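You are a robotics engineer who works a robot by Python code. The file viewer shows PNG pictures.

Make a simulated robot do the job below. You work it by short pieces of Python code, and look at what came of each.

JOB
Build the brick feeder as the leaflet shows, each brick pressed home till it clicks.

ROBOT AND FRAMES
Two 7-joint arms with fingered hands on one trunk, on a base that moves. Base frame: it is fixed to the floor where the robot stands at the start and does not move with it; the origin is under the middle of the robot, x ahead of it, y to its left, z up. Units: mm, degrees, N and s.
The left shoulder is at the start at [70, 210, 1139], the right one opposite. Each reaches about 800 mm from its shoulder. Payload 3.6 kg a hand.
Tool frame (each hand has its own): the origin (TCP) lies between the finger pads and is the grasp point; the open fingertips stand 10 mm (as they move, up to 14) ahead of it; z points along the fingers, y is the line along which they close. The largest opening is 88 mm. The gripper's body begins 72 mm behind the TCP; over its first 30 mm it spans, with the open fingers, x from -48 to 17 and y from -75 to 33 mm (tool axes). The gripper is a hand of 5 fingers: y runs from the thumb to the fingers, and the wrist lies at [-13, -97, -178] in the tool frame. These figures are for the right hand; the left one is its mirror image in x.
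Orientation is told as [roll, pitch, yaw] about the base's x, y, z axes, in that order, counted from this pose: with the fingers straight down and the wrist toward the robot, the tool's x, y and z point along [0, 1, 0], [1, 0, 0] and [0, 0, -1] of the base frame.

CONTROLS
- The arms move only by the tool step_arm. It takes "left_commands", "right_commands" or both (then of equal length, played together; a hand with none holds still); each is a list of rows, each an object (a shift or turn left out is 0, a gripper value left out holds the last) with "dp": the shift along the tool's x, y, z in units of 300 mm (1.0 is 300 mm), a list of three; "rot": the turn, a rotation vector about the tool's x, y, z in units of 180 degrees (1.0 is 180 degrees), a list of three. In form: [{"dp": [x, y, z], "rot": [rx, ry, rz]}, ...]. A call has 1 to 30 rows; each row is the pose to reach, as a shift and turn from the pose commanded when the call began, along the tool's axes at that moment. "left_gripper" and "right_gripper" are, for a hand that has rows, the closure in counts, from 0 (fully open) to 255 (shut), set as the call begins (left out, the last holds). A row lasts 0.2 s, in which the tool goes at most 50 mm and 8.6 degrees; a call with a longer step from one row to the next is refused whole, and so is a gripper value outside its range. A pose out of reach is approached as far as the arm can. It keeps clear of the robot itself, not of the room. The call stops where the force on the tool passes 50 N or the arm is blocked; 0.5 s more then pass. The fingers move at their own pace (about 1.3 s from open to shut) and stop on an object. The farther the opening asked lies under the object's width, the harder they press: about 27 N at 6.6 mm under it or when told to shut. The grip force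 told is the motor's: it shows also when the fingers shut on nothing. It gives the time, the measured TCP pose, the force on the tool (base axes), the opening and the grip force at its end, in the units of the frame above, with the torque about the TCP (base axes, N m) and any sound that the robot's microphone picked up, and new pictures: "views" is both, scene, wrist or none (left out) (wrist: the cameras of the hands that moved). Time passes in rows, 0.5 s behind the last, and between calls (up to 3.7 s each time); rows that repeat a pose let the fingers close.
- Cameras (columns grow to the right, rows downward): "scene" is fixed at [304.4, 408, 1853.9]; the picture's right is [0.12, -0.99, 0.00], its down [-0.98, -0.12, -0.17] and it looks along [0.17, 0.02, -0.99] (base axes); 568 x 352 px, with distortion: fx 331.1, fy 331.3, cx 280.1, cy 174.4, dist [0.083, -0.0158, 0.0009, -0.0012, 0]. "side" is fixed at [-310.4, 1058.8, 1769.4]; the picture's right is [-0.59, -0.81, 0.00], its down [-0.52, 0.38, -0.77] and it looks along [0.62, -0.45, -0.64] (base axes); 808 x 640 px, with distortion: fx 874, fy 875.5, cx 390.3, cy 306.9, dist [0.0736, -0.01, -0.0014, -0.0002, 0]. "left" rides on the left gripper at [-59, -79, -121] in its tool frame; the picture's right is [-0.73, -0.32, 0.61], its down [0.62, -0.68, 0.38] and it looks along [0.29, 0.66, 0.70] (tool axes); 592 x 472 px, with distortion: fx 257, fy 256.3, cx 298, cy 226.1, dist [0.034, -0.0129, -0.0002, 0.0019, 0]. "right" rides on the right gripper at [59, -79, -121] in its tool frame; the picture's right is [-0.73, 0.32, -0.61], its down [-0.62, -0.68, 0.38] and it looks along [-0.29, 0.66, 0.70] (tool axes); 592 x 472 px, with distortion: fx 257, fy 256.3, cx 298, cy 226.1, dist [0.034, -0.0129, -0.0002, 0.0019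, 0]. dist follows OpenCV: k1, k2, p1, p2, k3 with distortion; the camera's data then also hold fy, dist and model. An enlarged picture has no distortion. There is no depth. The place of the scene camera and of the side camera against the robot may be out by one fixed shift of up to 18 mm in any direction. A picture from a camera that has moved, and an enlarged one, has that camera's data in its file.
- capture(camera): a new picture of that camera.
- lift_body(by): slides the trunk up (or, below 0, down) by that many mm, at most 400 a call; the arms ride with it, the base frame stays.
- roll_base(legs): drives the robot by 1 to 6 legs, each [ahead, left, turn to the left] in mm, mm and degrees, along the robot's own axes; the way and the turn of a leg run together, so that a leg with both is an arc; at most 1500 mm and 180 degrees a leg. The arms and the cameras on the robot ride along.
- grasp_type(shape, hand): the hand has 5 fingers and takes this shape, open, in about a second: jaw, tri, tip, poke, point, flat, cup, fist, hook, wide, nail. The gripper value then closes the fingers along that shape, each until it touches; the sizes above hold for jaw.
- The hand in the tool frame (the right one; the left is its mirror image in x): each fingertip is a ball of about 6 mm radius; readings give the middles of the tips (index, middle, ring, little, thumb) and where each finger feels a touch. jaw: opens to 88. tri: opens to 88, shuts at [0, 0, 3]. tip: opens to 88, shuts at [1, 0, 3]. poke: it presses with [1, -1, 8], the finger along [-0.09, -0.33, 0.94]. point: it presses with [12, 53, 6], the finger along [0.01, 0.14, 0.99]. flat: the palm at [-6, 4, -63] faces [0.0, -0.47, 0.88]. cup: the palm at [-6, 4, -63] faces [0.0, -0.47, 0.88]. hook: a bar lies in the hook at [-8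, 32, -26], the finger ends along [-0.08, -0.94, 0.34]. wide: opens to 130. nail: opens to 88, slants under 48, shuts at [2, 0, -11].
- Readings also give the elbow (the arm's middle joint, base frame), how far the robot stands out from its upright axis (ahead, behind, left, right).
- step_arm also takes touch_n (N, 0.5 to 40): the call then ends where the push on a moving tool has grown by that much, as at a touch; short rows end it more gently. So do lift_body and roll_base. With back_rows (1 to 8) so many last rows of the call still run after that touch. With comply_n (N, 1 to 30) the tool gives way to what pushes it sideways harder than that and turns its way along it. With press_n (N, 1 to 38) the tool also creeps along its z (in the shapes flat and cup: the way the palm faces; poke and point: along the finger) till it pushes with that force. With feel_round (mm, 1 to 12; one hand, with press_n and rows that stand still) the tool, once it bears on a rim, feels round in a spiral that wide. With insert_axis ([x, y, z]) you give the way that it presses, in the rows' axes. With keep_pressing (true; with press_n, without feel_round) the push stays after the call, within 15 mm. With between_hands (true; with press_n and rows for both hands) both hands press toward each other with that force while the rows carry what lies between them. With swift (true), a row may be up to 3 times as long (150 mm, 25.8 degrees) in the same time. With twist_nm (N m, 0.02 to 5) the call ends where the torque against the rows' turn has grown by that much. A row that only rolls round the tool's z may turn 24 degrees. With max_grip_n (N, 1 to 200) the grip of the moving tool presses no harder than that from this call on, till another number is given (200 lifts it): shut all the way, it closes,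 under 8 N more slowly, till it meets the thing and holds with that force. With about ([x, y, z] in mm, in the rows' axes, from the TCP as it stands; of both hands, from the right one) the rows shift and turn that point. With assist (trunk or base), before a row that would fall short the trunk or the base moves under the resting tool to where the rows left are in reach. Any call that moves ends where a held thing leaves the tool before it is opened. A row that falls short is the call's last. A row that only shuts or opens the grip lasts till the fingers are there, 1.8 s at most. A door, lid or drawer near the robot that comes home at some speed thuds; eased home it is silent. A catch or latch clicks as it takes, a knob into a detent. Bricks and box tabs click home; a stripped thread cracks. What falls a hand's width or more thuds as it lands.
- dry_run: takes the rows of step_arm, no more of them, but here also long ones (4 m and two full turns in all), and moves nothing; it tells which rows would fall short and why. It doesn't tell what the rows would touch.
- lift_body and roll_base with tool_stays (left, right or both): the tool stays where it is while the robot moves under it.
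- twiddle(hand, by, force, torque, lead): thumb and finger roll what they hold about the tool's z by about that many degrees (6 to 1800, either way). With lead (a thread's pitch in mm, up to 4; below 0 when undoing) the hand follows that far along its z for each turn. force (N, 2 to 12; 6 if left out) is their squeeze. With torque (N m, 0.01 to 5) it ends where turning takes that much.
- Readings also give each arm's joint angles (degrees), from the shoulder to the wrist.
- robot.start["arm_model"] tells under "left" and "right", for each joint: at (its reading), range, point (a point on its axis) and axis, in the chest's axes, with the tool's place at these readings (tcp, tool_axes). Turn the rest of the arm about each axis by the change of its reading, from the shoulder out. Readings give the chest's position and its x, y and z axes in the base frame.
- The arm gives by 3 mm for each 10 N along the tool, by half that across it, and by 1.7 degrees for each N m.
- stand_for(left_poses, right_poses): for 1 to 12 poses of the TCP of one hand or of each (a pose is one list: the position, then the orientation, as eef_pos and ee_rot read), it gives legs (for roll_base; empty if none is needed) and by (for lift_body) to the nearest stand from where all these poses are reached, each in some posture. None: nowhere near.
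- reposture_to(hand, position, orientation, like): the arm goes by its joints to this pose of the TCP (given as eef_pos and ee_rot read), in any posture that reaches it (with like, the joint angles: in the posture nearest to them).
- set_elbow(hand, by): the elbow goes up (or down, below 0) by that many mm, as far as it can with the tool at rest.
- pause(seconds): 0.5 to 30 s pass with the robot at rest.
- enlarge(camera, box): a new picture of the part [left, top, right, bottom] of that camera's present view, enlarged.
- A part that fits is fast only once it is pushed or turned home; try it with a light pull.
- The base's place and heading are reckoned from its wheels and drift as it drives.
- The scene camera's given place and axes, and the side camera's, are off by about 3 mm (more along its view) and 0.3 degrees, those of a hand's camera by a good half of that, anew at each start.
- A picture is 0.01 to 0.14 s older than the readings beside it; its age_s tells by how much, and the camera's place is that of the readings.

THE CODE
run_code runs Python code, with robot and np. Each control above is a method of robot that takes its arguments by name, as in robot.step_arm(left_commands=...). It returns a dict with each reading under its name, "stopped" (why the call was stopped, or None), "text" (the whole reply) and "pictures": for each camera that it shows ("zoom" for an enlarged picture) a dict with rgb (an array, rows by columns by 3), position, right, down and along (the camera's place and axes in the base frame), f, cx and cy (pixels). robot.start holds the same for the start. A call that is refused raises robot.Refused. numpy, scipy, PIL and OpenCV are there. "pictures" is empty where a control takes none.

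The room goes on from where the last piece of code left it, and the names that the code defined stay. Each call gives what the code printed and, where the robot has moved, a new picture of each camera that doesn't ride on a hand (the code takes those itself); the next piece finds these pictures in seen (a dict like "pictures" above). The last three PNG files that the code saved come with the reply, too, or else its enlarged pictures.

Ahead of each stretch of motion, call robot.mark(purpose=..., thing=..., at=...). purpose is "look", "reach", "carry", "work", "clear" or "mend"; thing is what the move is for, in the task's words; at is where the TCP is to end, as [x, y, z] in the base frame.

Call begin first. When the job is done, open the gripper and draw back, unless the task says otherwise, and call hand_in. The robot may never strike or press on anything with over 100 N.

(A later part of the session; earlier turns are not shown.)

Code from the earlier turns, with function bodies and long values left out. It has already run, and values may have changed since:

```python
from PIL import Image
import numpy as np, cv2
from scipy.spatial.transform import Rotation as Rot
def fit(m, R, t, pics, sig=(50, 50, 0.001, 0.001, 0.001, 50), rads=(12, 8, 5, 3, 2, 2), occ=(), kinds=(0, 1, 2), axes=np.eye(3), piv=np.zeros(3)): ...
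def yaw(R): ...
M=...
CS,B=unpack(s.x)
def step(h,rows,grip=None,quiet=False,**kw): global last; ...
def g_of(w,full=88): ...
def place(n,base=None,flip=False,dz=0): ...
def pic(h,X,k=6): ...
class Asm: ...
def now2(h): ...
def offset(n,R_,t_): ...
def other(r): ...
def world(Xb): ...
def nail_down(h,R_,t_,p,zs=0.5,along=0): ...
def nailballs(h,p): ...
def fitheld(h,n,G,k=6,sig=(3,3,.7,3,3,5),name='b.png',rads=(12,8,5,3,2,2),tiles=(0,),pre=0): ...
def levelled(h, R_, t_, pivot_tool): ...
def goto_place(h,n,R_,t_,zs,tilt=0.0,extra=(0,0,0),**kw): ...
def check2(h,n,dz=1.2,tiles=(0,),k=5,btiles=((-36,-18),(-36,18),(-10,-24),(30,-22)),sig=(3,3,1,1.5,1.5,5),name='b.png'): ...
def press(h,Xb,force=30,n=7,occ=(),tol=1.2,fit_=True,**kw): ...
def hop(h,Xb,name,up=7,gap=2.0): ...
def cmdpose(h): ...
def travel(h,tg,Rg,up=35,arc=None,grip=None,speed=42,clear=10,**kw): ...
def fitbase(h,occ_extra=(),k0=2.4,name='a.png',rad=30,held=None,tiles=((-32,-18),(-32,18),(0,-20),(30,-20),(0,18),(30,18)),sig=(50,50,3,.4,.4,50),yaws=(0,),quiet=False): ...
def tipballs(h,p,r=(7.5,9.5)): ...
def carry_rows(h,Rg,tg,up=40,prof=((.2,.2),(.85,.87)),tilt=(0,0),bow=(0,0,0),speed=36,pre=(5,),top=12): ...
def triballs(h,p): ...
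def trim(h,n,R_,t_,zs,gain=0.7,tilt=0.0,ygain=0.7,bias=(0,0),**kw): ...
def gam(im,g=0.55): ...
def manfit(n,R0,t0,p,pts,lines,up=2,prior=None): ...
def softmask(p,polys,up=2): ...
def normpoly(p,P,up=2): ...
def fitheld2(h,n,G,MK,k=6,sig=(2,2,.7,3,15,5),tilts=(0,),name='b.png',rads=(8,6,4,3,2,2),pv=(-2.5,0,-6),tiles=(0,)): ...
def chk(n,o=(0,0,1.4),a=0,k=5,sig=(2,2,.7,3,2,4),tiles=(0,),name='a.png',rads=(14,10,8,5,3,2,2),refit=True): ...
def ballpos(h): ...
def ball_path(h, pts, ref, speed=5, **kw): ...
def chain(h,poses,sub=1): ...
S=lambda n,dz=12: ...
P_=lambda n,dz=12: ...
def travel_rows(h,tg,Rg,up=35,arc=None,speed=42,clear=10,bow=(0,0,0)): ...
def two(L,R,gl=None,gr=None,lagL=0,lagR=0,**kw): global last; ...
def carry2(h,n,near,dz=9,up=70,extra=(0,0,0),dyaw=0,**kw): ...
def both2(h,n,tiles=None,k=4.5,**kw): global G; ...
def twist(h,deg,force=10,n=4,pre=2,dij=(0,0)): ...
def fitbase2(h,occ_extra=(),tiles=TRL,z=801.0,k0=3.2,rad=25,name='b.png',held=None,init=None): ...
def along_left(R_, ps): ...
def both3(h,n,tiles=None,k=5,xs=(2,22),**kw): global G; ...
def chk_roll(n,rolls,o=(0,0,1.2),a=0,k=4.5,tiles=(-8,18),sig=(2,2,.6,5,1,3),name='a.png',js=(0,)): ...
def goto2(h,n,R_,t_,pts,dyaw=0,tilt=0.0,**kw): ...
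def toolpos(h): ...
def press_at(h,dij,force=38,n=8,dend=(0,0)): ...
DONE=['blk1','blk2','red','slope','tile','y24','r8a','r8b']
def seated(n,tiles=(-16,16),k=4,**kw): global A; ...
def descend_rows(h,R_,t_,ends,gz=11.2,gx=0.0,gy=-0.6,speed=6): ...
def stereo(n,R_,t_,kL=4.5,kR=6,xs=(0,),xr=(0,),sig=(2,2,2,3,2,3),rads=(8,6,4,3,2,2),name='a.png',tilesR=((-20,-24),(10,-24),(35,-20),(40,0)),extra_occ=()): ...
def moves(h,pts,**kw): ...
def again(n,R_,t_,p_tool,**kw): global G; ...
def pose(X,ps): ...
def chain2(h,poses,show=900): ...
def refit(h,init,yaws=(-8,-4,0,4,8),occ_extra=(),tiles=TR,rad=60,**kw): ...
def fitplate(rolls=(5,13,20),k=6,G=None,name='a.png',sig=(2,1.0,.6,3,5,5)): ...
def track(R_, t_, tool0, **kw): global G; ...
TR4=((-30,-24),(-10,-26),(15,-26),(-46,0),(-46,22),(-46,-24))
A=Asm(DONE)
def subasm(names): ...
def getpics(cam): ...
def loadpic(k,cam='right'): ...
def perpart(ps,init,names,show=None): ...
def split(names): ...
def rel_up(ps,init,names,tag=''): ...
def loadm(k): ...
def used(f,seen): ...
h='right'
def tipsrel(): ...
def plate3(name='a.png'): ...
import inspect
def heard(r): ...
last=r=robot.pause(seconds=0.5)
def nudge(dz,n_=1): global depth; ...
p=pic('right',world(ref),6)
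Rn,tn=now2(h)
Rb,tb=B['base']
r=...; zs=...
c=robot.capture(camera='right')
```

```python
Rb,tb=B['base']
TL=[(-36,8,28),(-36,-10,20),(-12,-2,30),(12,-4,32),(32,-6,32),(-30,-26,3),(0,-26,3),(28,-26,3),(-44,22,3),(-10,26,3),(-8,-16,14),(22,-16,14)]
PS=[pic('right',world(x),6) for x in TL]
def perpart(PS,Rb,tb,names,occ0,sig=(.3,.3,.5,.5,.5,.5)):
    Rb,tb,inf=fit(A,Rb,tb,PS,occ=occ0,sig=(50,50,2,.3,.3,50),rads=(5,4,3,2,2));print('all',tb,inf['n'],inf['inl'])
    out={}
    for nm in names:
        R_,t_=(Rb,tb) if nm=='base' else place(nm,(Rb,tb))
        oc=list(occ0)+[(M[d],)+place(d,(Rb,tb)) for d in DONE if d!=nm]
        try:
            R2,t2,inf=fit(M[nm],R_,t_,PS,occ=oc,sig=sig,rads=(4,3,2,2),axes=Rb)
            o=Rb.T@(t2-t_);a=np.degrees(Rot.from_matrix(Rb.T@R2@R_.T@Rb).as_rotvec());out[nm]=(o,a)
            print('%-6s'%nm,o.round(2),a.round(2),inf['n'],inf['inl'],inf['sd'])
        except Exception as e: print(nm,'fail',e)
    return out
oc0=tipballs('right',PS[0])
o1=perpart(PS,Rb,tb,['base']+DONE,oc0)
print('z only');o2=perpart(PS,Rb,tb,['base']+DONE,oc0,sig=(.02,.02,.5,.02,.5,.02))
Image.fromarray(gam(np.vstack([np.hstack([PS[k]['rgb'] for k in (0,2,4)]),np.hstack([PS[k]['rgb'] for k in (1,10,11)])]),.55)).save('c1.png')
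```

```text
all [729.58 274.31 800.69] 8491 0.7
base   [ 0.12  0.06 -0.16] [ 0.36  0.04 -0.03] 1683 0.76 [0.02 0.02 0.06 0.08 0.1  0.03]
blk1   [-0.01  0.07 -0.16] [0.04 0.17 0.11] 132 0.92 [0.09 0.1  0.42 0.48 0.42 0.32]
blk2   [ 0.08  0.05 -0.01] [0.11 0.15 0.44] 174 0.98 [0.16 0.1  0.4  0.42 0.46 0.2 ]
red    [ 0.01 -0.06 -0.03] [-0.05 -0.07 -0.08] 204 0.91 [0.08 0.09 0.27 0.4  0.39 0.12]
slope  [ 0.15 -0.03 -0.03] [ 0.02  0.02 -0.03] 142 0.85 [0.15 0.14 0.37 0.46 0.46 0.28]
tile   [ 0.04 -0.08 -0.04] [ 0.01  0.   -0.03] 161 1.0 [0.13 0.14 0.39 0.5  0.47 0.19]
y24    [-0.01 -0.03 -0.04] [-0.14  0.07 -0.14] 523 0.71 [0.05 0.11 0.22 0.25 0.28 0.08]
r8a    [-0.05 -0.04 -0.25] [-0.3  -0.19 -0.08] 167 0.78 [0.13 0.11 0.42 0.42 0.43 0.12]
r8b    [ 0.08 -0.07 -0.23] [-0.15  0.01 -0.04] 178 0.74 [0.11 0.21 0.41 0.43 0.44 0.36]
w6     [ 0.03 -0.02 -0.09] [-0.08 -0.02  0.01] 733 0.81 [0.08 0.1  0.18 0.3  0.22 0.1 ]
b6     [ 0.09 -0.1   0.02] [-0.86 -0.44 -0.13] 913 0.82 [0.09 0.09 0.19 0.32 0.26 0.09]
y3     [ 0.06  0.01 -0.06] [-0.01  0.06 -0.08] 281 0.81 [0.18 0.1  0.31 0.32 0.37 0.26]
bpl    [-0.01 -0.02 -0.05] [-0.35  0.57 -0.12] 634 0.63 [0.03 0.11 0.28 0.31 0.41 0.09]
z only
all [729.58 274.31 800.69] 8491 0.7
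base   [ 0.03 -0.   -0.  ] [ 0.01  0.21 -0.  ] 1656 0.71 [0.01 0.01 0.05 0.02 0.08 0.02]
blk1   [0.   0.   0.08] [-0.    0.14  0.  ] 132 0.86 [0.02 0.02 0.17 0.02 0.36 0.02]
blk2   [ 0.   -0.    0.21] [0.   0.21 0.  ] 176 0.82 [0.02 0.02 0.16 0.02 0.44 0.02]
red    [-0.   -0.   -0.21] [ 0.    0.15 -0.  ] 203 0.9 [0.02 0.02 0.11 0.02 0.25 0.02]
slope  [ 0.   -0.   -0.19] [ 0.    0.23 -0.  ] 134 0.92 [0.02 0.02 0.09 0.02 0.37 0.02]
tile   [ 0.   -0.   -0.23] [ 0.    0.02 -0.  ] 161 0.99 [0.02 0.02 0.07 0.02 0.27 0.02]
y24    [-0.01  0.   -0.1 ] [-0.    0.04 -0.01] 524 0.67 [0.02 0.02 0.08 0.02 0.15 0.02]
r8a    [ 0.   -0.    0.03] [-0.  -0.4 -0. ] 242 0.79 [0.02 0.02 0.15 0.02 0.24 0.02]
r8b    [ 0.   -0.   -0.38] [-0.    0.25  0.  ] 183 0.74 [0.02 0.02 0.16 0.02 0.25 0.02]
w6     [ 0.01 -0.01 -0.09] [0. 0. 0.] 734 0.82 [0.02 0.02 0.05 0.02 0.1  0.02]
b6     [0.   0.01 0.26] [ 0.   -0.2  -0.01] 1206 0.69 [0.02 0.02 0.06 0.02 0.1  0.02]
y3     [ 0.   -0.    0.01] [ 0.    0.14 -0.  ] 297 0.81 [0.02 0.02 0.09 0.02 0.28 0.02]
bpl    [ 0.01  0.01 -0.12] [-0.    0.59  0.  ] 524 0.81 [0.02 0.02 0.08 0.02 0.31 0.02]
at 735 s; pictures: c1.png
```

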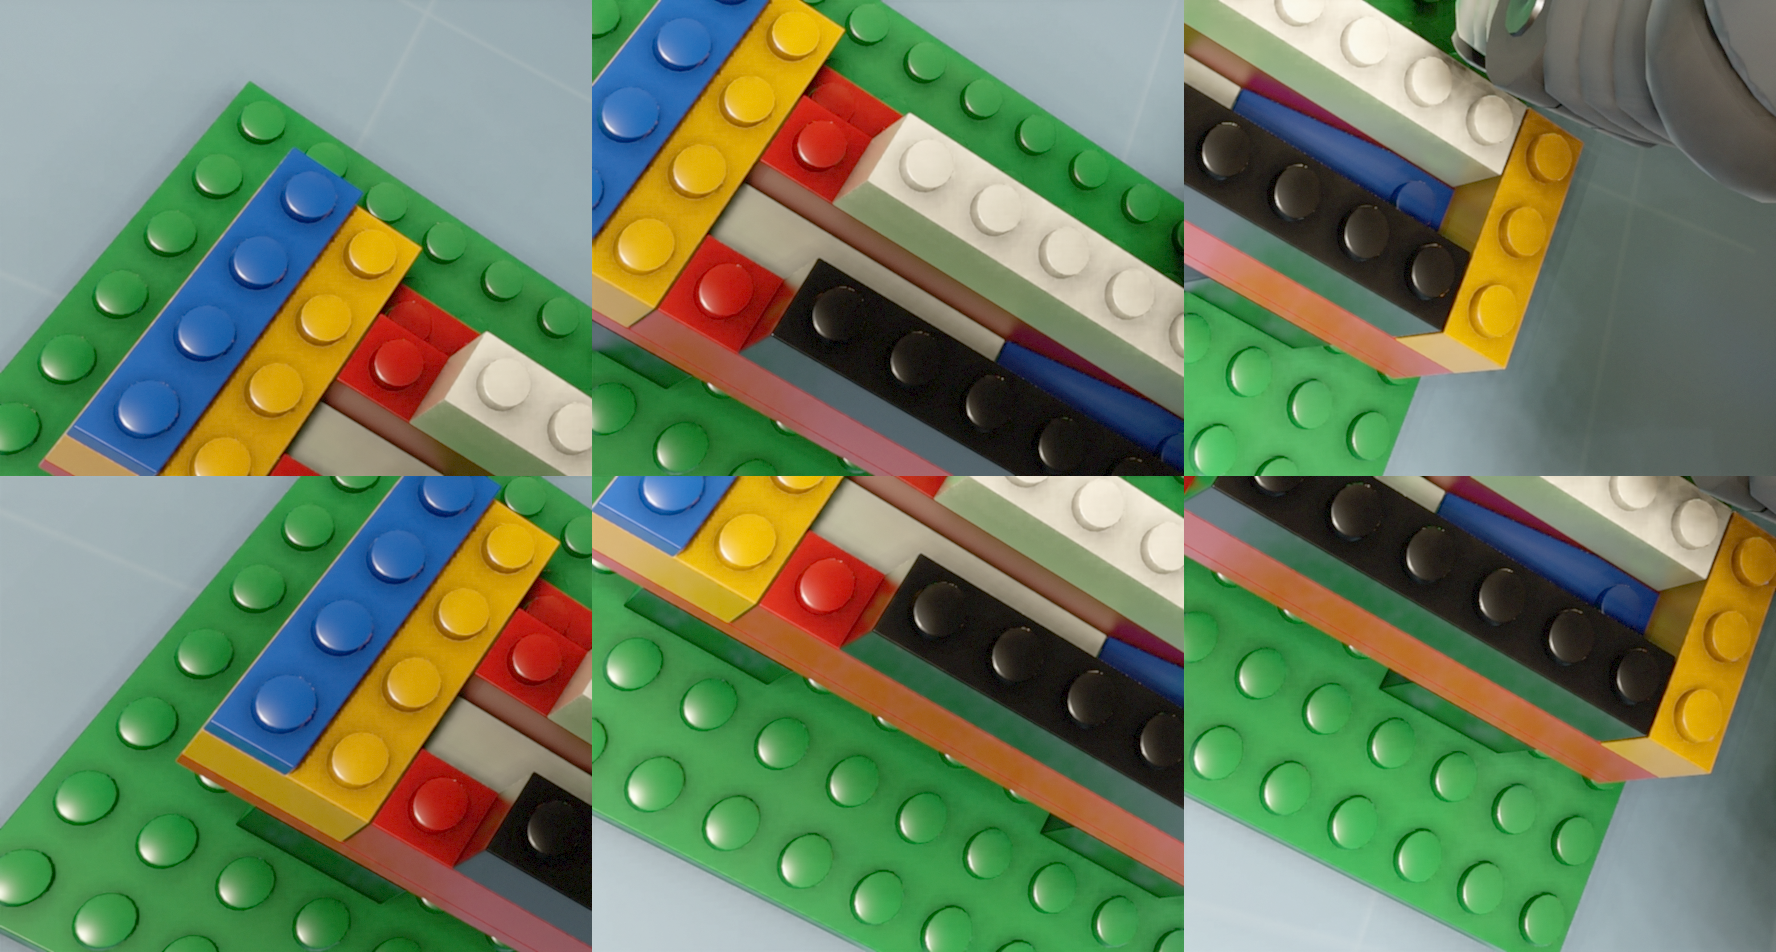

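```python
Rn,tn=now2(h);Rb,tb=B['base']
n='bpl';ref=np.array([-36.,0.,25.6])
cur=Rb.T@(tn+Rn@np.array([0.1,-12.3,2.6])-tb);goal=ref+[0.3,2,13.6];d=goal-cur;print(cur,d)
robot.mark(purpose='mend',thing='blue 1x4 plate',at=(tn+Rb@d).round(1).tolist())
r=moves(h,[(d[0]*.12,d[1]*.12,0),(d[0]*.4,d[1]*.4,-0.5),(d[0]*.7,d[1]*.7,-2),(d[0]*.92,d[1]*.92,d[2]*.45),(d[0],d[1],d[2]*.8),tuple(d)]);other(r)
fitbase2(h,tiles=TR4,name=None);tipsrel()
p=pic('right',world(ref),6);Image.fromarray(gam(cv2.resize(p['rgb'],None,fx=2,fy=2,interpolation=cv2.INTER_CUBIC),.6)).save('b7.png')
```

```text
[18.66  7.43 54.45] [-54.36  -5.43 -15.25]
t 738.2 stop None pos [735.9, 312.9, 840.5] rot [-0.1, 0.5, 9.3] F [0.5, -0.3, -0.8] M [-0.01, 0.01, -0.02] gap 12.9 grip 0.0
  tips [[1.4, 11.9, 3.0], [-6.9, -3.6, -40.0], [-19.8, -5.5, -46.9], [-30.7, -6.5, -51.8], [-0.7, -12.4, 3.1]] q [79.3, 22.5, -104.1, 88.2, 41.2, -69.4, 93.4]
   right joints allow a turn about the tool's z of [70.0, -50.0]
[]
base [730.98 275.24 800.91] 11.51 tilt [0.75 0.04] {'n': 5943, 'inl': 0.77, 'sd': array([0.02, 0.04, 0.06, 0.04, 0.04, 0.02])}
index [-0.9  25.49 12.71] thumb [ 0.26  1.13 12.44] touch []
at 743 s; pictures: scene, side, b7.png
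```

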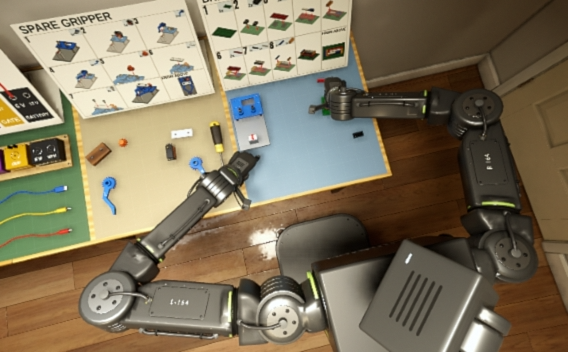

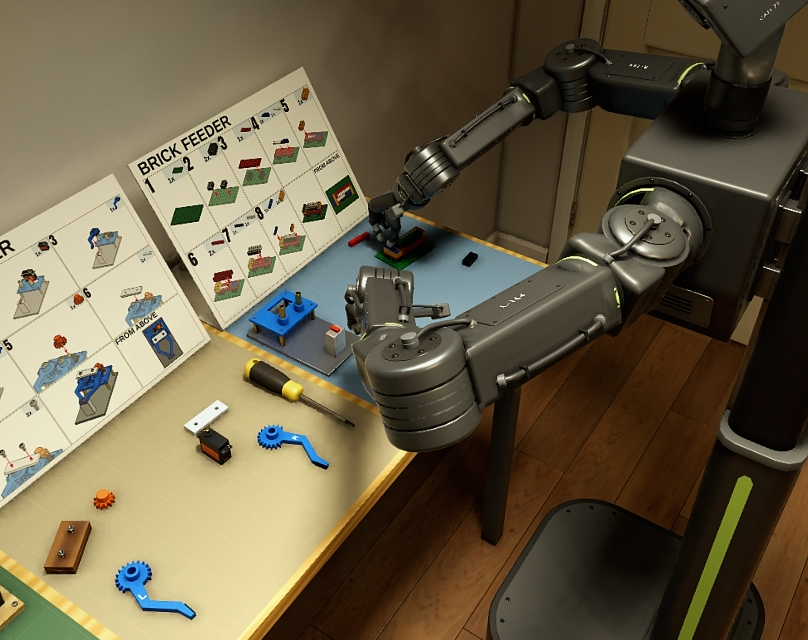

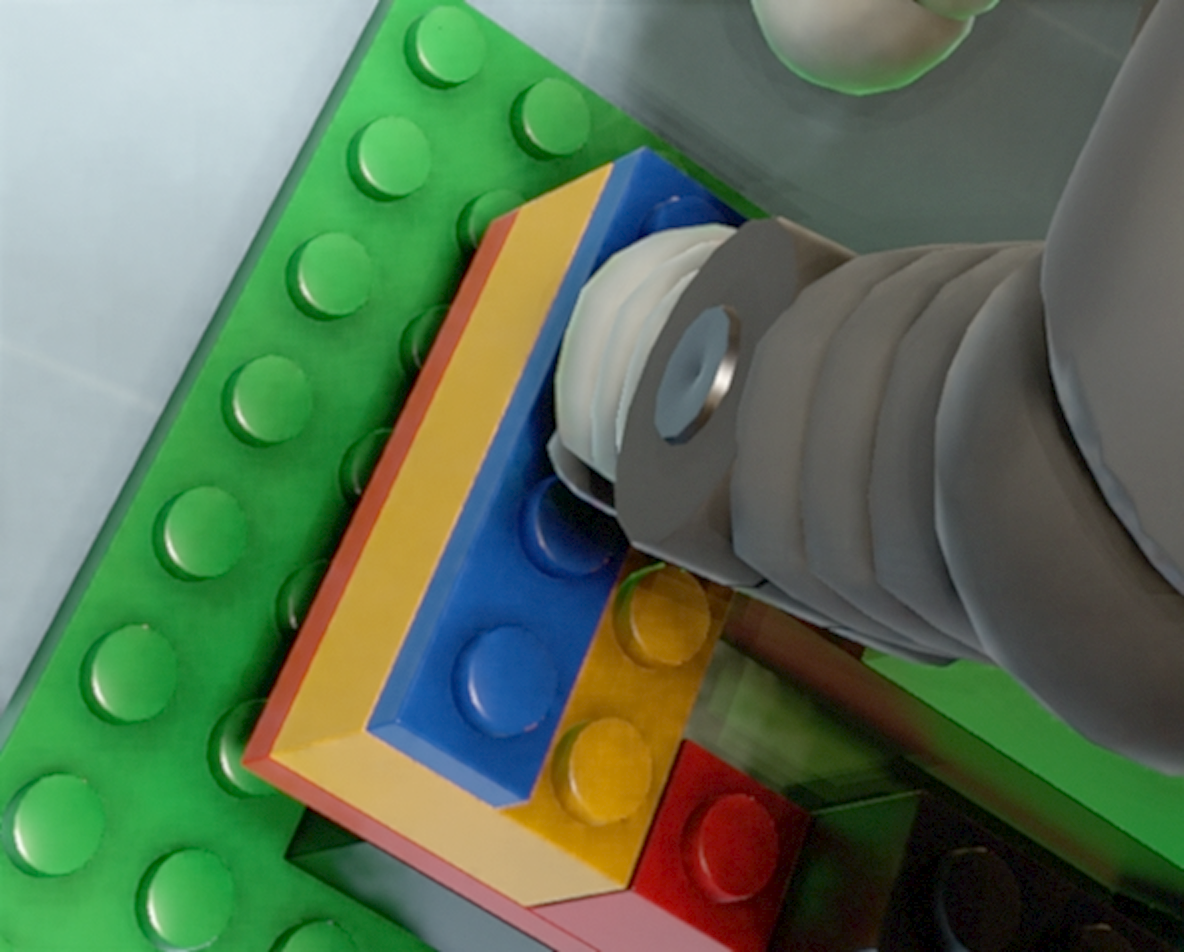

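```python
Rn,tn=now2(h);Rb,tb=B['base']
robot.mark(purpose='work',thing='blue 1x4 plate',at=(tn+Rb@np.array([0.5,0.7,-2.5])).round(1).tolist())
def short(r): print(r['time'],r[h+'_eef_pos'],r[h+'_wrist_force'],r.get(h+'_touch'),heard(r),r['stopped'])
zs=[-1.0,-1.8,-2.8,-4.0,-5.3,-6.6,-7.9,-9.2,-10.5,-11.8,-13.1,-14.2,-14.8,-14.8,-14.8,-14.8]
r=moves(h,[(0.5,0.7,z) for z in zs],quiet=True);short(r);snd=heard(r);depth=-14.8
if not r['stopped']:
    r=moves(h,[(0,0,z) for z in np.arange(1,12)*0.8],quiet=True);short(r);snd+=heard(r);depth+=8.8
    if not snd:
        r=moves(h,[(0,.8,0),(0,1.6,0),(0,.4,0),(0,-.8,0),(0,-1.6,0),(0,-.8,0),(0,0,0),(0,0,0)],quiet=True);short(r);snd+=heard(r)
    if not snd:
        robot.mark(purpose='clear',thing='blue 1x4 plate',at=(tn+[0,0,3]).round(1).tolist())
        r=moves(h,[(0,0,z) for z in list(np.arange(1,12)*0.5)+[6.5,8,9]],quiet=True);short(r);snd+=heard(r);depth+=9
print(snd,depth)
```

```text
748.0 [737.7, 313.5, 838.9] [-0.9, -0.4, 25.5] [None, None, None, None, [1.5, -13.9, 10.0]] ['heard: pop, pop, click, pop, click'] None
750.6 [739.6, 311.7, 838.2] [2.4, 1.0, 9.3] [None, None, None, None, [1.9, -15.4, 9.1]] [] None
['heard: pop, pop, click, pop, click'] -6.0
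at 751 s; pictures: scene, side
```

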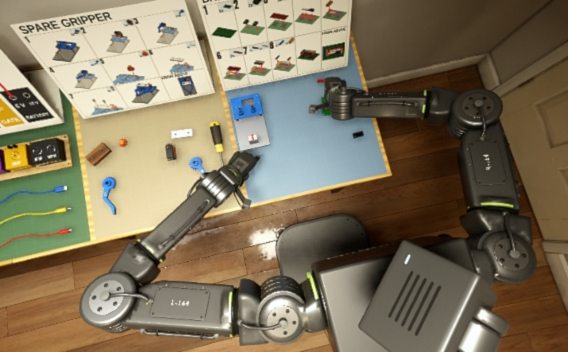

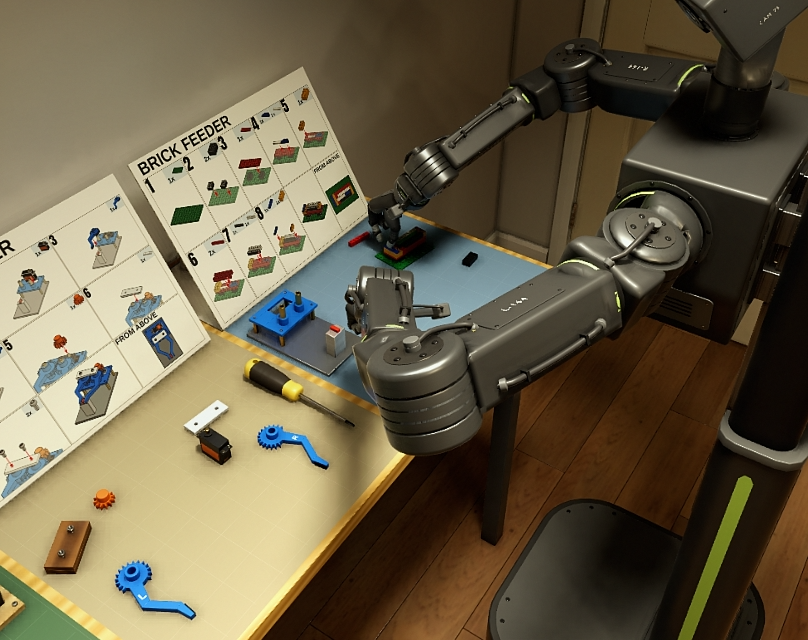

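```python
Rn,tn=now2(h)
robot.mark(purpose='clear',thing='blue 1x4 plate',at=(tn+[0,0,5]).round(1).tolist())
r=moves(h,[(0,0,z) for z in list(np.arange(1,17)*0.35)+[6.2,7,8,9]],quiet=True);short(r)
fitbase2(h,tiles=TR4,name='b8.png');tipsrel()
p=pic('right',world(ref),6);Image.fromarray(gam(cv2.resize(p['rgb'],None,fx=2,fy=2,interpolation=cv2.INTER_CUBIC),.6)).save('b9.png')
```

```text
757.2 [739.0, 311.7, 845.8] [0.8, -0.5, 0.5] None [] None
base [728.33 275.42 800.97] 11.52 tilt [0.43 0.15] {'n': 6465, 'inl': 0.78, 'sd': array([0.02, 0.03, 0.06, 0.04, 0.04, 0.02])}
index [ 0.02 28.25 16.45] thumb [ 0.68  4.5  17.7 ] touch []
at 762 s; pictures: scene, side, b8.png, b9.png
```

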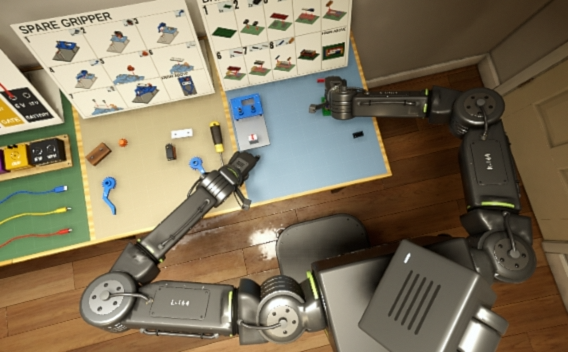

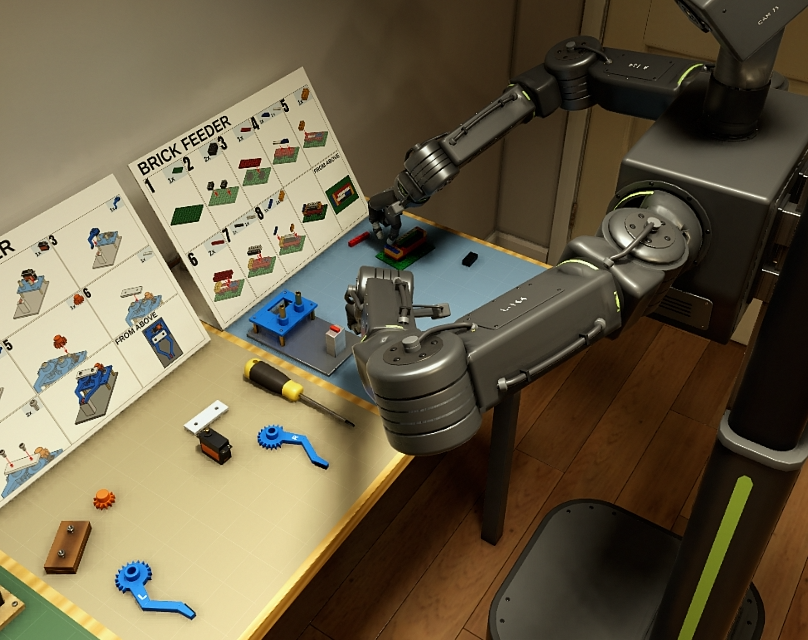

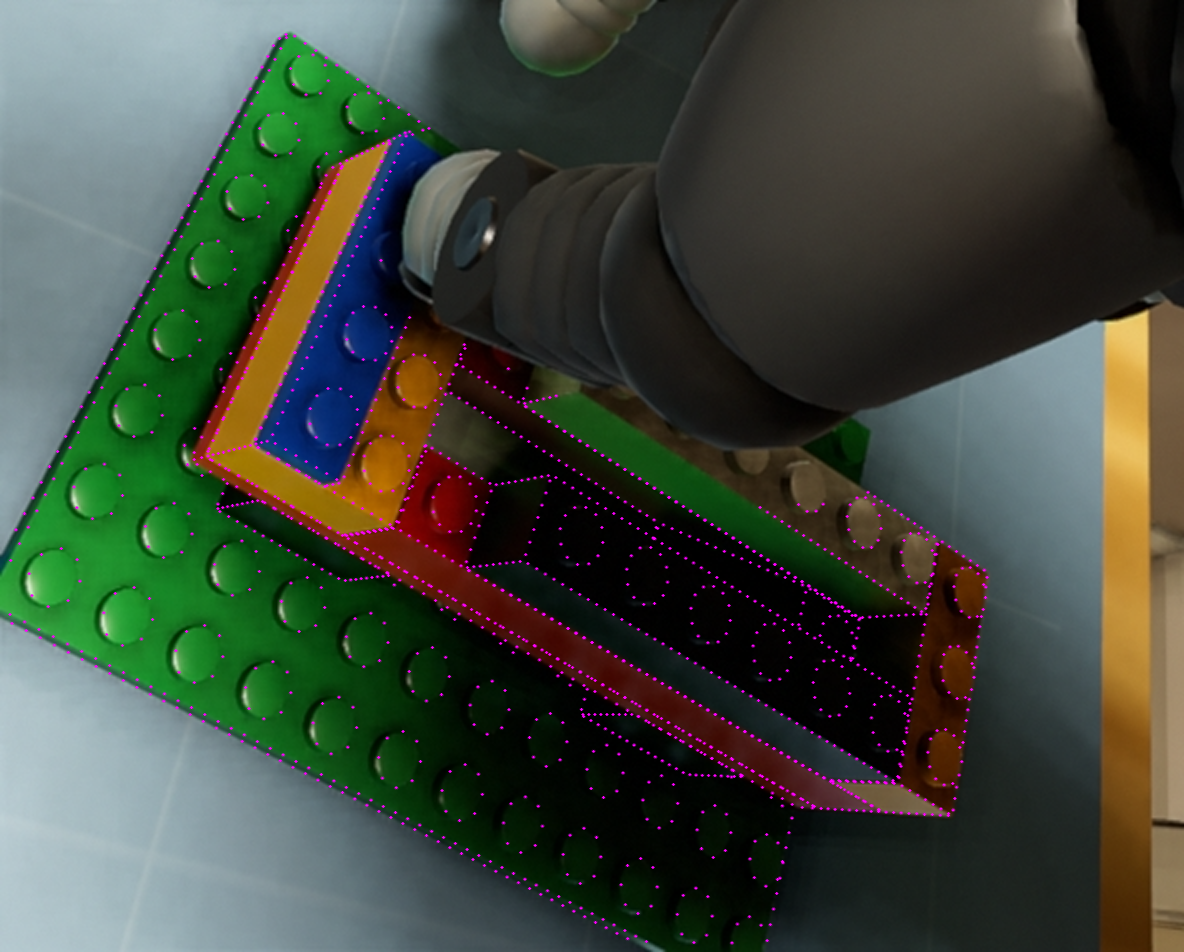

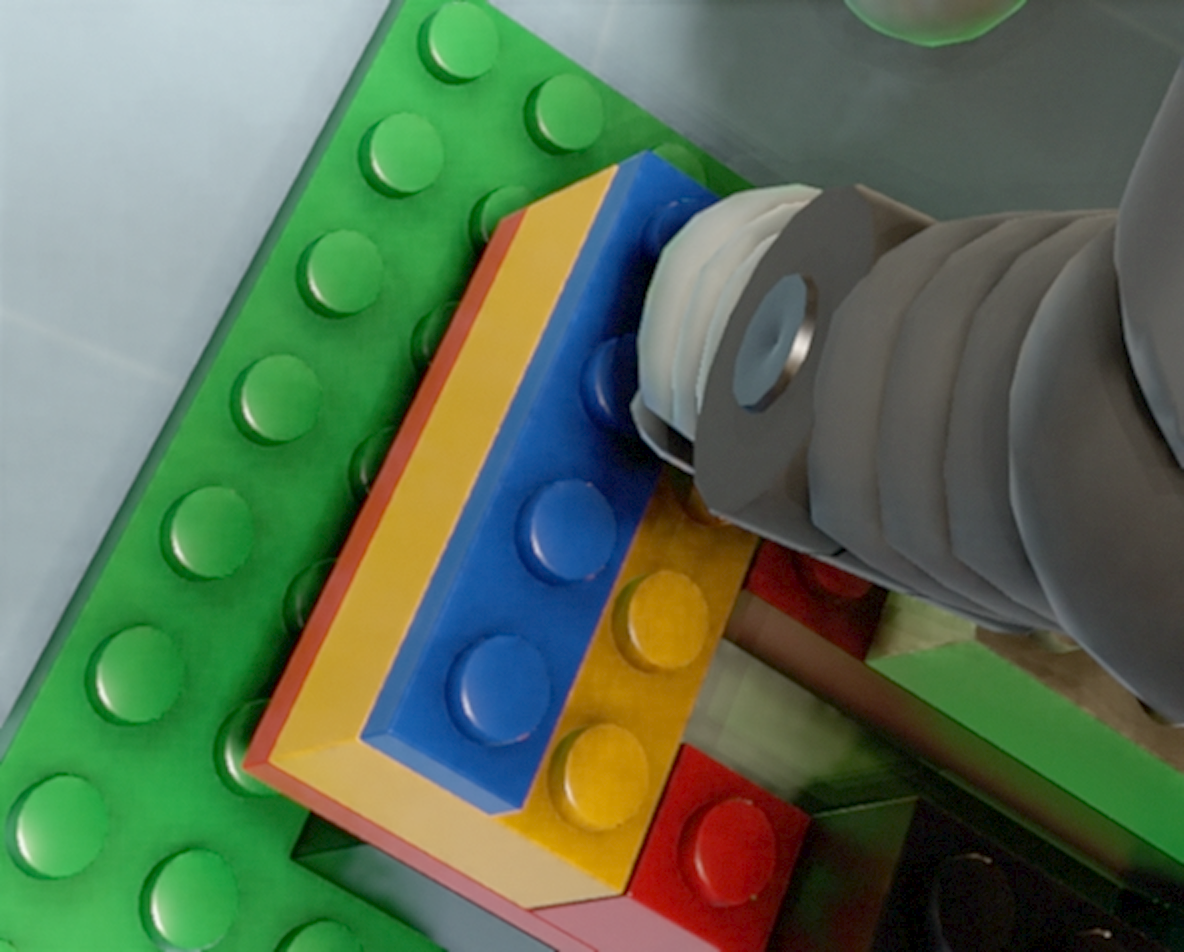

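```python
Rn,tn=now2(h);Rb,tb=B['base']
n='w6';ref=np.array([24.,4.,25.6])
cur=Rb.T@(tn+Rn@np.array([0.1,-12.3,2.6])-tb);goal=ref+[0,2,21.5];d=goal-cur;print(cur,d)
robot.mark(purpose='mend',thing='white 1x6 brick over the far black pillar',at=(tn+Rb@d).round(1).tolist())
r=moves(h,[(1,0,3),(7,0,d[2]+3.5),(d[0]*.38,d[1]*.4,d[2]+4),(d[0]*.72,d[1]*.75,d[2]+3),(d[0]*.94,d[1]*.95,d[2]+1),tuple(d)],quiet=True);short(r)
fitbase2(h,tiles=TR4,name=None);tipsrel()
PS2=[pic('right',world(x),6) for x in TL];Rb,tb=B['base']
o3=perpart(PS2,Rb,tb,['base']+DONE,tipballs('right',PS2[0]),sig=(.02,.02,.5,.02,.5,.02))
print({k:round(float((o3[k][0][2]-o3['base'][0][2])-(o2[k][0][2]-o2['base'][0][2])),2) for k in DONE})
Image.fromarray(gam(np.vstack([np.hstack([PS2[k]['rgb'] for k in (0,2,4)]),np.hstack([PS2[k]['rgb'] for k in (1,10,11)])]),.55)).save('c2.png')
```

```text
[-35.64   4.01  42.4 ] [59.64  1.99  4.7 ]
765.3 [750.0, 253.9, 849.4] [1.1, 0.5, -1.4] None [] None
base [728.68 274.73 801.84] 11.54 tilt [0.3  0.28] {'n': 5617, 'inl': 0.73, 'sd': array([0.02, 0.02, 0.05, 0.04, 0.03, 0.02])}
index [-0.77 25.17 20.52] thumb [-0.11  1.42 21.83] touch []
all [728.69 274.73 801.82] 7548 0.7
base   [ 0.   -0.01 -0.03] [ 0.01  0.23 -0.  ] 1582 0.72 [0.01 0.01 0.04 0.02 0.07 0.02]
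blk1   [-0.    0.    0.09] [-0.    0.12  0.  ] 128 0.88 [0.02 0.02 0.16 0.02 0.31 0.02]
blk2   [ 0.   -0.    0.18] [0.   0.27 0.  ] 170 0.75 [0.02 0.02 0.15 0.02 0.43 0.02]
red    [-0.   -0.   -0.08] [ 0.    0.04 -0.  ] 191 0.93 [0.02 0.02 0.1  0.02 0.24 0.02]
slope  [-0.   -0.   -0.16] [ 0.    0.16 -0.  ] 143 0.81 [0.02 0.02 0.08 0.02 0.34 0.02]
tile   [ 0.   -0.   -0.18] [ 0.    0.14 -0.  ] 159 1.0 [0.02 0.02 0.07 0.02 0.26 0.02]
y24    [-0.01 -0.   -0.04] [ 0.   -0.08 -0.01] 501 0.74 [0.02 0.02 0.07 0.02 0.14 0.02]
r8a    [-0.    0.    0.07] [-0.   -0.58  0.  ] 275 0.85 [0.02 0.02 0.12 0.02 0.2  0.02]
r8b    [ 0.   -0.   -0.33] [-0.    0.32  0.  ] 185 0.79 [0.02 0.02 0.13 0.02 0.18 0.02]
w6     [ 0.01 -0.01 -0.13] [0.   0.09 0.  ] 630 0.8 [0.02 0.02 0.05 0.02 0.1  0.02]
b6     [ 0.01 -0.    0.07] [-0.   -0.03  0.  ] 870 0.78 [0.02 0.02 0.06 0.02 0.1  0.02]
y3     [ 0.   -0.    0.02] [ 0.    0.27 -0.  ] 238 0.82 [0.02 0.02 0.09 0.02 0.28 0.02]
bpl    [-0.01 -0.   -0.05] [-0.  -0.3  0. ] 498 0.83 [0.02 0.02 0.07 0.02 0.31 0.02]
{'blk1': 0.04, 'blk2': 0.0, 'red': 0.15, 'slope': 0.06, 'tile': 0.08, 'y24': 0.09, 'r8a': 0.07, 'r8b': 0.08, 'w6': -0.01, 'b6': -0.16, 'y3': 0.04, 'bpl': 0.1}
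at 772 s; pictures: scene, side, c2.png
```

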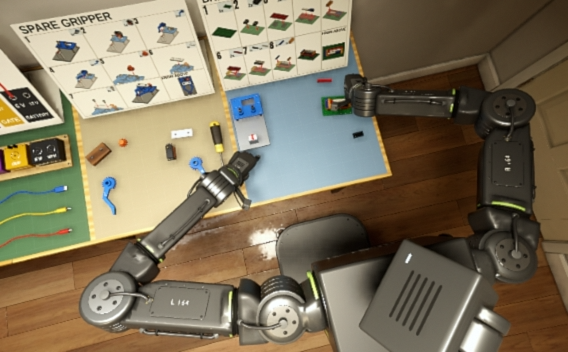

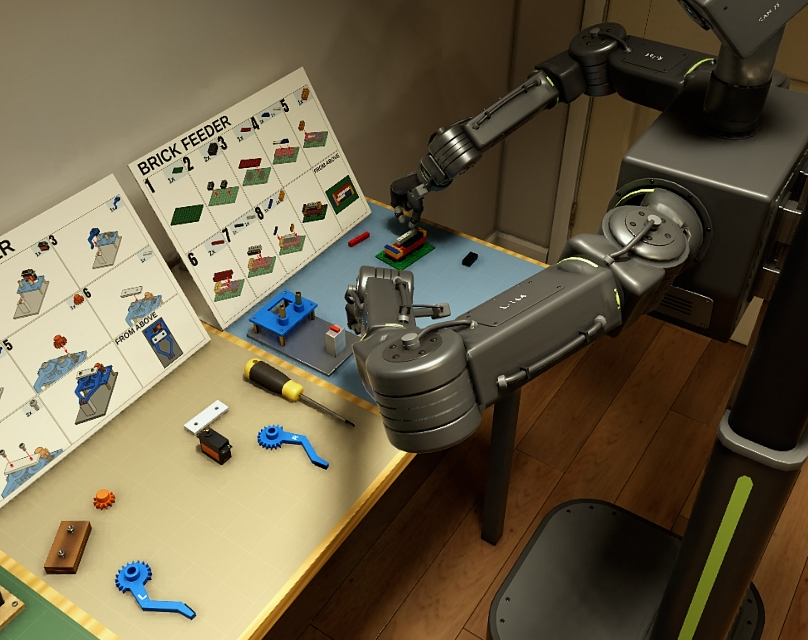

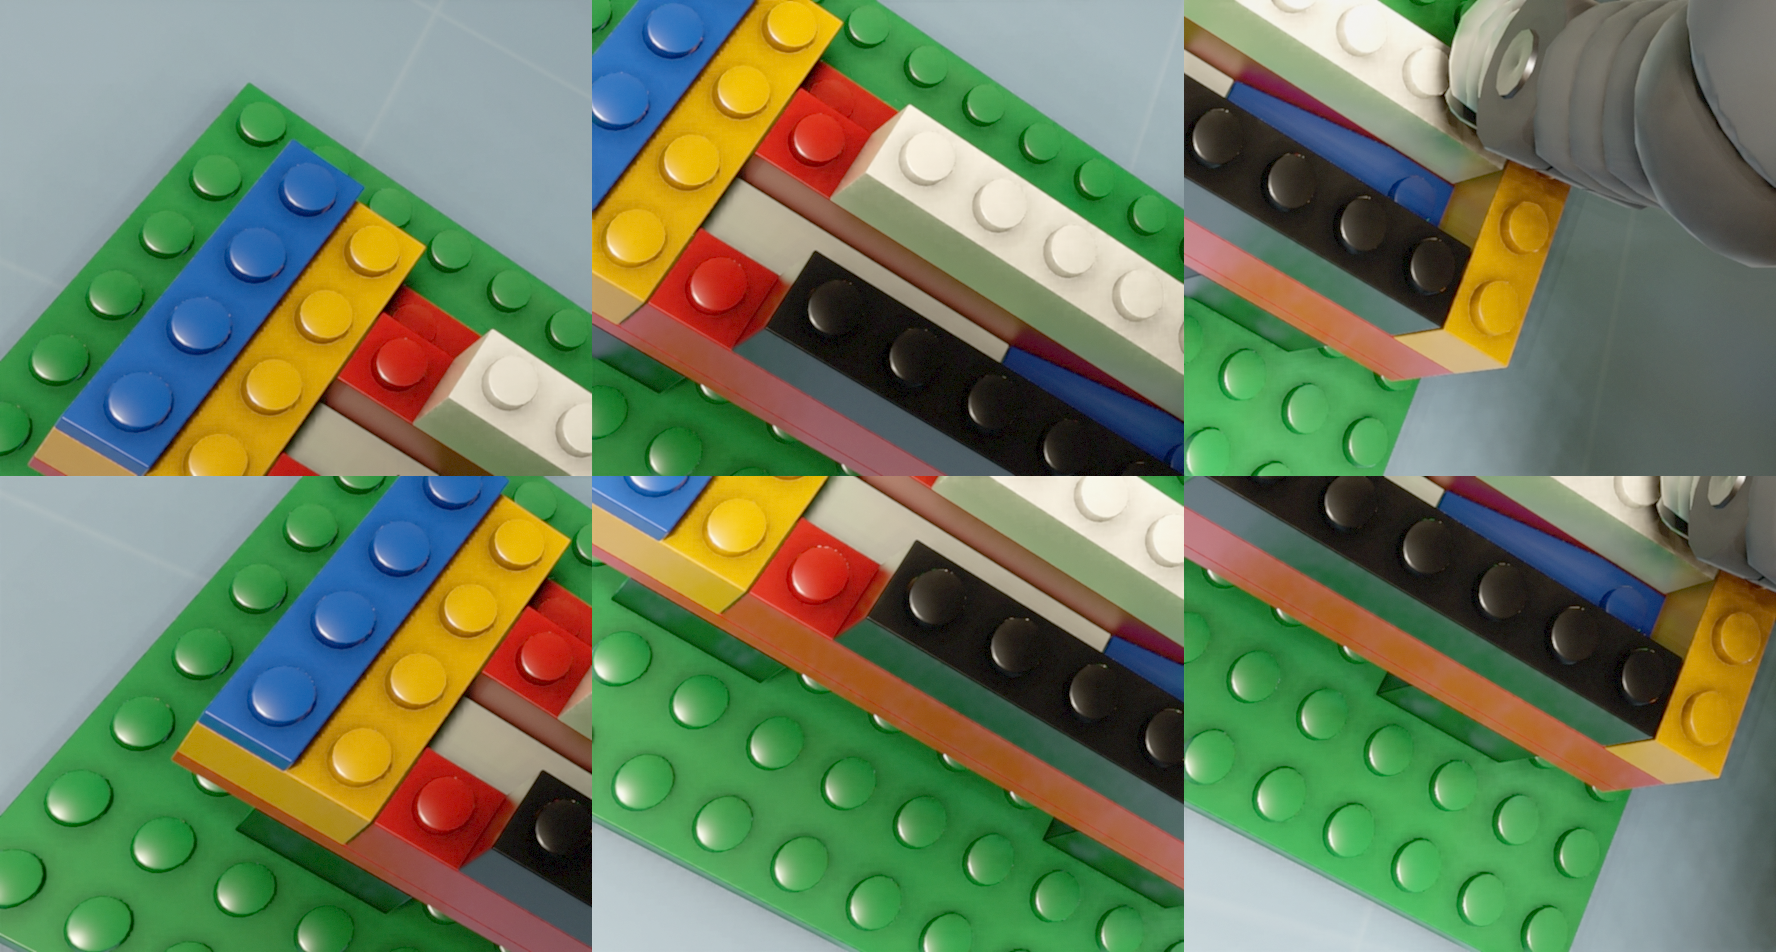

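```python
Rn,tn=now2(h);Rb,tb=B['base']
robot.mark(purpose='work',thing='white 1x6 brick over the far black pillar',at=(tn+[0,0,-4]).round(1).tolist())
def vert(zs,d=(0,0)):
    Rn,tn=now2(h);o=B['base'][0]@np.array([d[0],d[1],0.])*[1,1,0]
    r=step(h,[dict(dp=(Rn.T@(o+[0,0,z])/300).tolist()) for z in zs],quiet=True);short(r);return r
def ok(r,z0=843.5): return not r['stopped'] and r[h+'_eef_pos'][2]>z0 and 'pop' not in ' '.join(heard(r))
depth=0
for zs in ([-1.5,-2.8,-3.6,-4.2,-5,-6,-7,-8,-9,-10,-10,-10],[-1,-2,-3,-4,-5,-5,-5,-5],[-1,-2,-3,-4,-5,-5.5,-5.5,-5.5,-5.5,-5.5,-5.5]):
    r=vert(zs);depth+=zs[-1]
    if not ok(r,842): break
print('depth',depth)
robot.mark(purpose='clear',thing='white 1x6 brick',at=(tn+[0,0,1]).round(1).tolist())
if depth<-11:
    r=vert(list(np.linspace(0,-depth-10,int((-depth-10)/0.7)+2)[1:]));depth=-10
r=vert(list(np.arange(1,16)*0.5)+[8.3,9.3,10.5])
fitbase2(h,tiles=TR4,name=None);tipsrel()
```

```text
776.3 [750.9, 254.6, 845.9] [-3.8, -2.9, 16.4] [None, None, None, None, [1.9, -15.9, 9.7]] [] None
778.2 [751.2, 255.5, 845.9] [-3.7, -4.2, 27.2] [None, None, None, None, [2.6, -14.8, 9.9]] [] None
780.8 [750.8, 256.0, 845.8] [-4.1, -6.9, 39.7] [None, None, None, None, [2.6, -14.5, 10.2]] [] None
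depth -20.5
784.4 [751.9, 255.0, 847.7] [0.1, -4.2, 15.5] [None, None, None, None, [2.8, -14.7, 9.8]] [] None
788.5 [750.6, 255.9, 851.9] [0.3, -0.4, -0.8] None [] None
base [729.9  276.52 800.04] 11.7 tilt [0.25 0.24] {'n': 5718, 'inl': 0.74, 'sd': array([0.02, 0.02, 0.05, 0.04, 0.03, 0.02])}
index [ 0.48 24.67 22.62] thumb [ 0.82  1.24 22.93] touch []
at 793 s; pictures: scene, side, 4583_zoom.png, 4585_zoom.png, 4587_zoom.png
```

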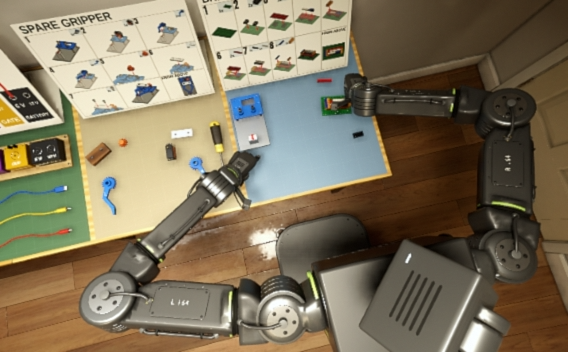

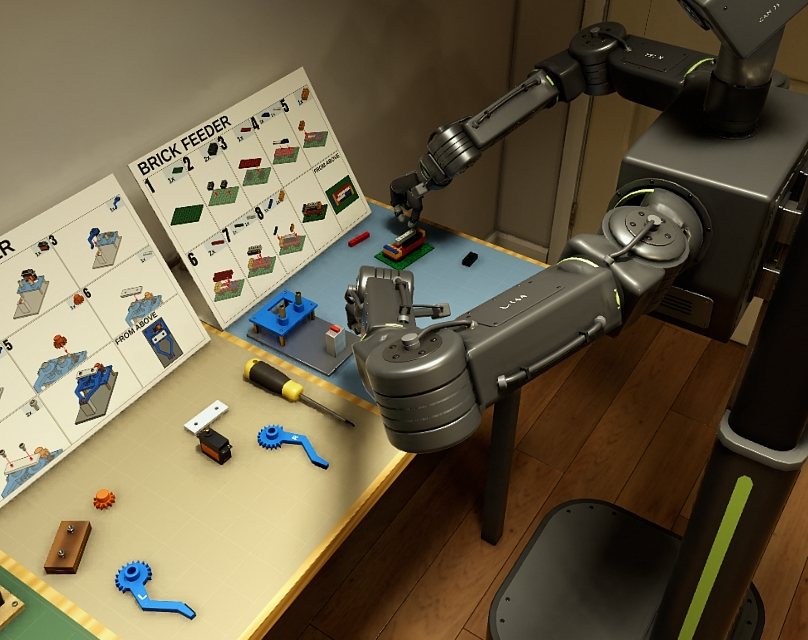

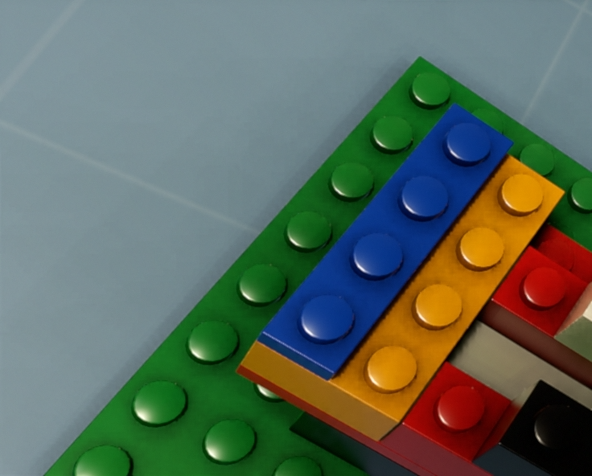

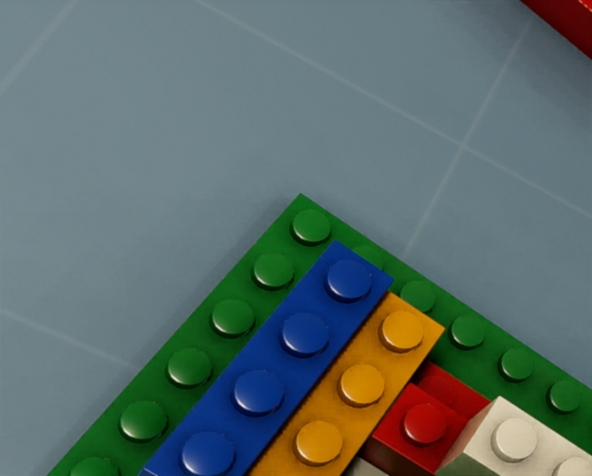

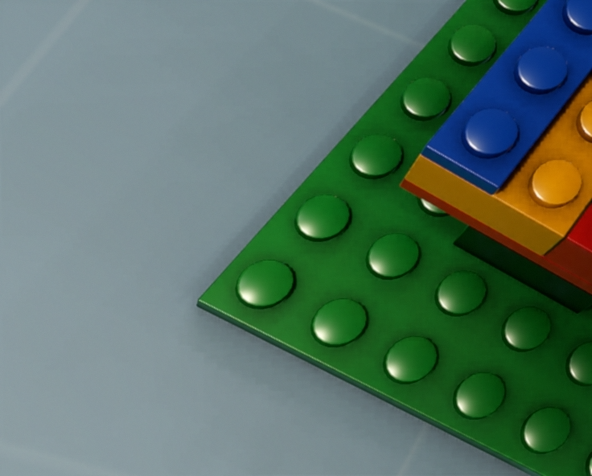

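```python
print([ (g,g_of(g)) for g in (11,32,42)])
Rn,tn=now2(h);Rb,tb=B['base']
n='bpl';ref=np.array([-36.,0.,25.6])
cur=Rb.T@(tn+Rn@np.array([0.5,0,3.0])-tb);goal=ref+[0,0,11];d=goal-cur;print(cur,d)
dy=yaw(Rb)+90-last[h+'_ee_rot'][2];print('yaw diff',dy)
robot.mark(purpose='mend',thing='blue 1x4 plate',at=(tn+Rb@(d+[0,0,-7.5])).round(1).tolist())
pts=[(0,0,2,0),(d[0]*.12,d[1]*.12,3.5,.1),(d[0]*.4,d[1]*.4,3.5,.4),(d[0]*.7,d[1]*.7,2,.7),(d[0]*.93,d[1]*.93,d[2]*.3,.95),(d[0],d[1],d[2]*.75,1),(d[0],d[1],d[2],1)]
rows=[dict(dp=(Rn.T@Rb@np.array(q[:3])/300).tolist(),rot=(Rn.T@np.array([0,0,dy*q[3]])/180).tolist()) for q in pts]
r=step(h,rows,grip=g_of(42));other(r)
fitbase2(h,tiles=TR4,name='b10.png');tipsrel()
```

```text
[(11, 223.125), (32, 162.27272727272728), (42, 133.29545454545453)]
[24.9  16.75 48.23] [-60.9  -16.75 -11.63]
yaw diff 2.49900430546683
t 796.9 stop None pos [723.0, 309.4, 838.0] rot [-0.3, 0.2, 11.8] F [0.2, 0.0, -0.1] M [0.01, -0.02, 0.01] gap 42.0 grip 0.0
  tips [[-0.4, 27.0, 2.8], [-6.9, -3.6, -40.0], [-19.8, -5.5, -46.9], [-30.7, -6.5, -51.8], [0.1, -28.4, 3.2]] q [79.8, 23.6, -105.6, 91.8, 40.1, -69.2, 94.1]
   right joints allow a turn about the tool's z of [80.0, -50.0]
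[]
base [730.19 277.72 800.88] 11.76 tilt [0.25 0.11] {'n': 4302, 'inl': 0.77, 'sd': array([0.03, 0.03, 0.06, 0.04, 0.05, 0.03])}
index [ 1.84 27.72  8.83] thumb [  1.39 -27.68   8.31] touch []
at 801 s; pictures: scene, side, b10.png
```

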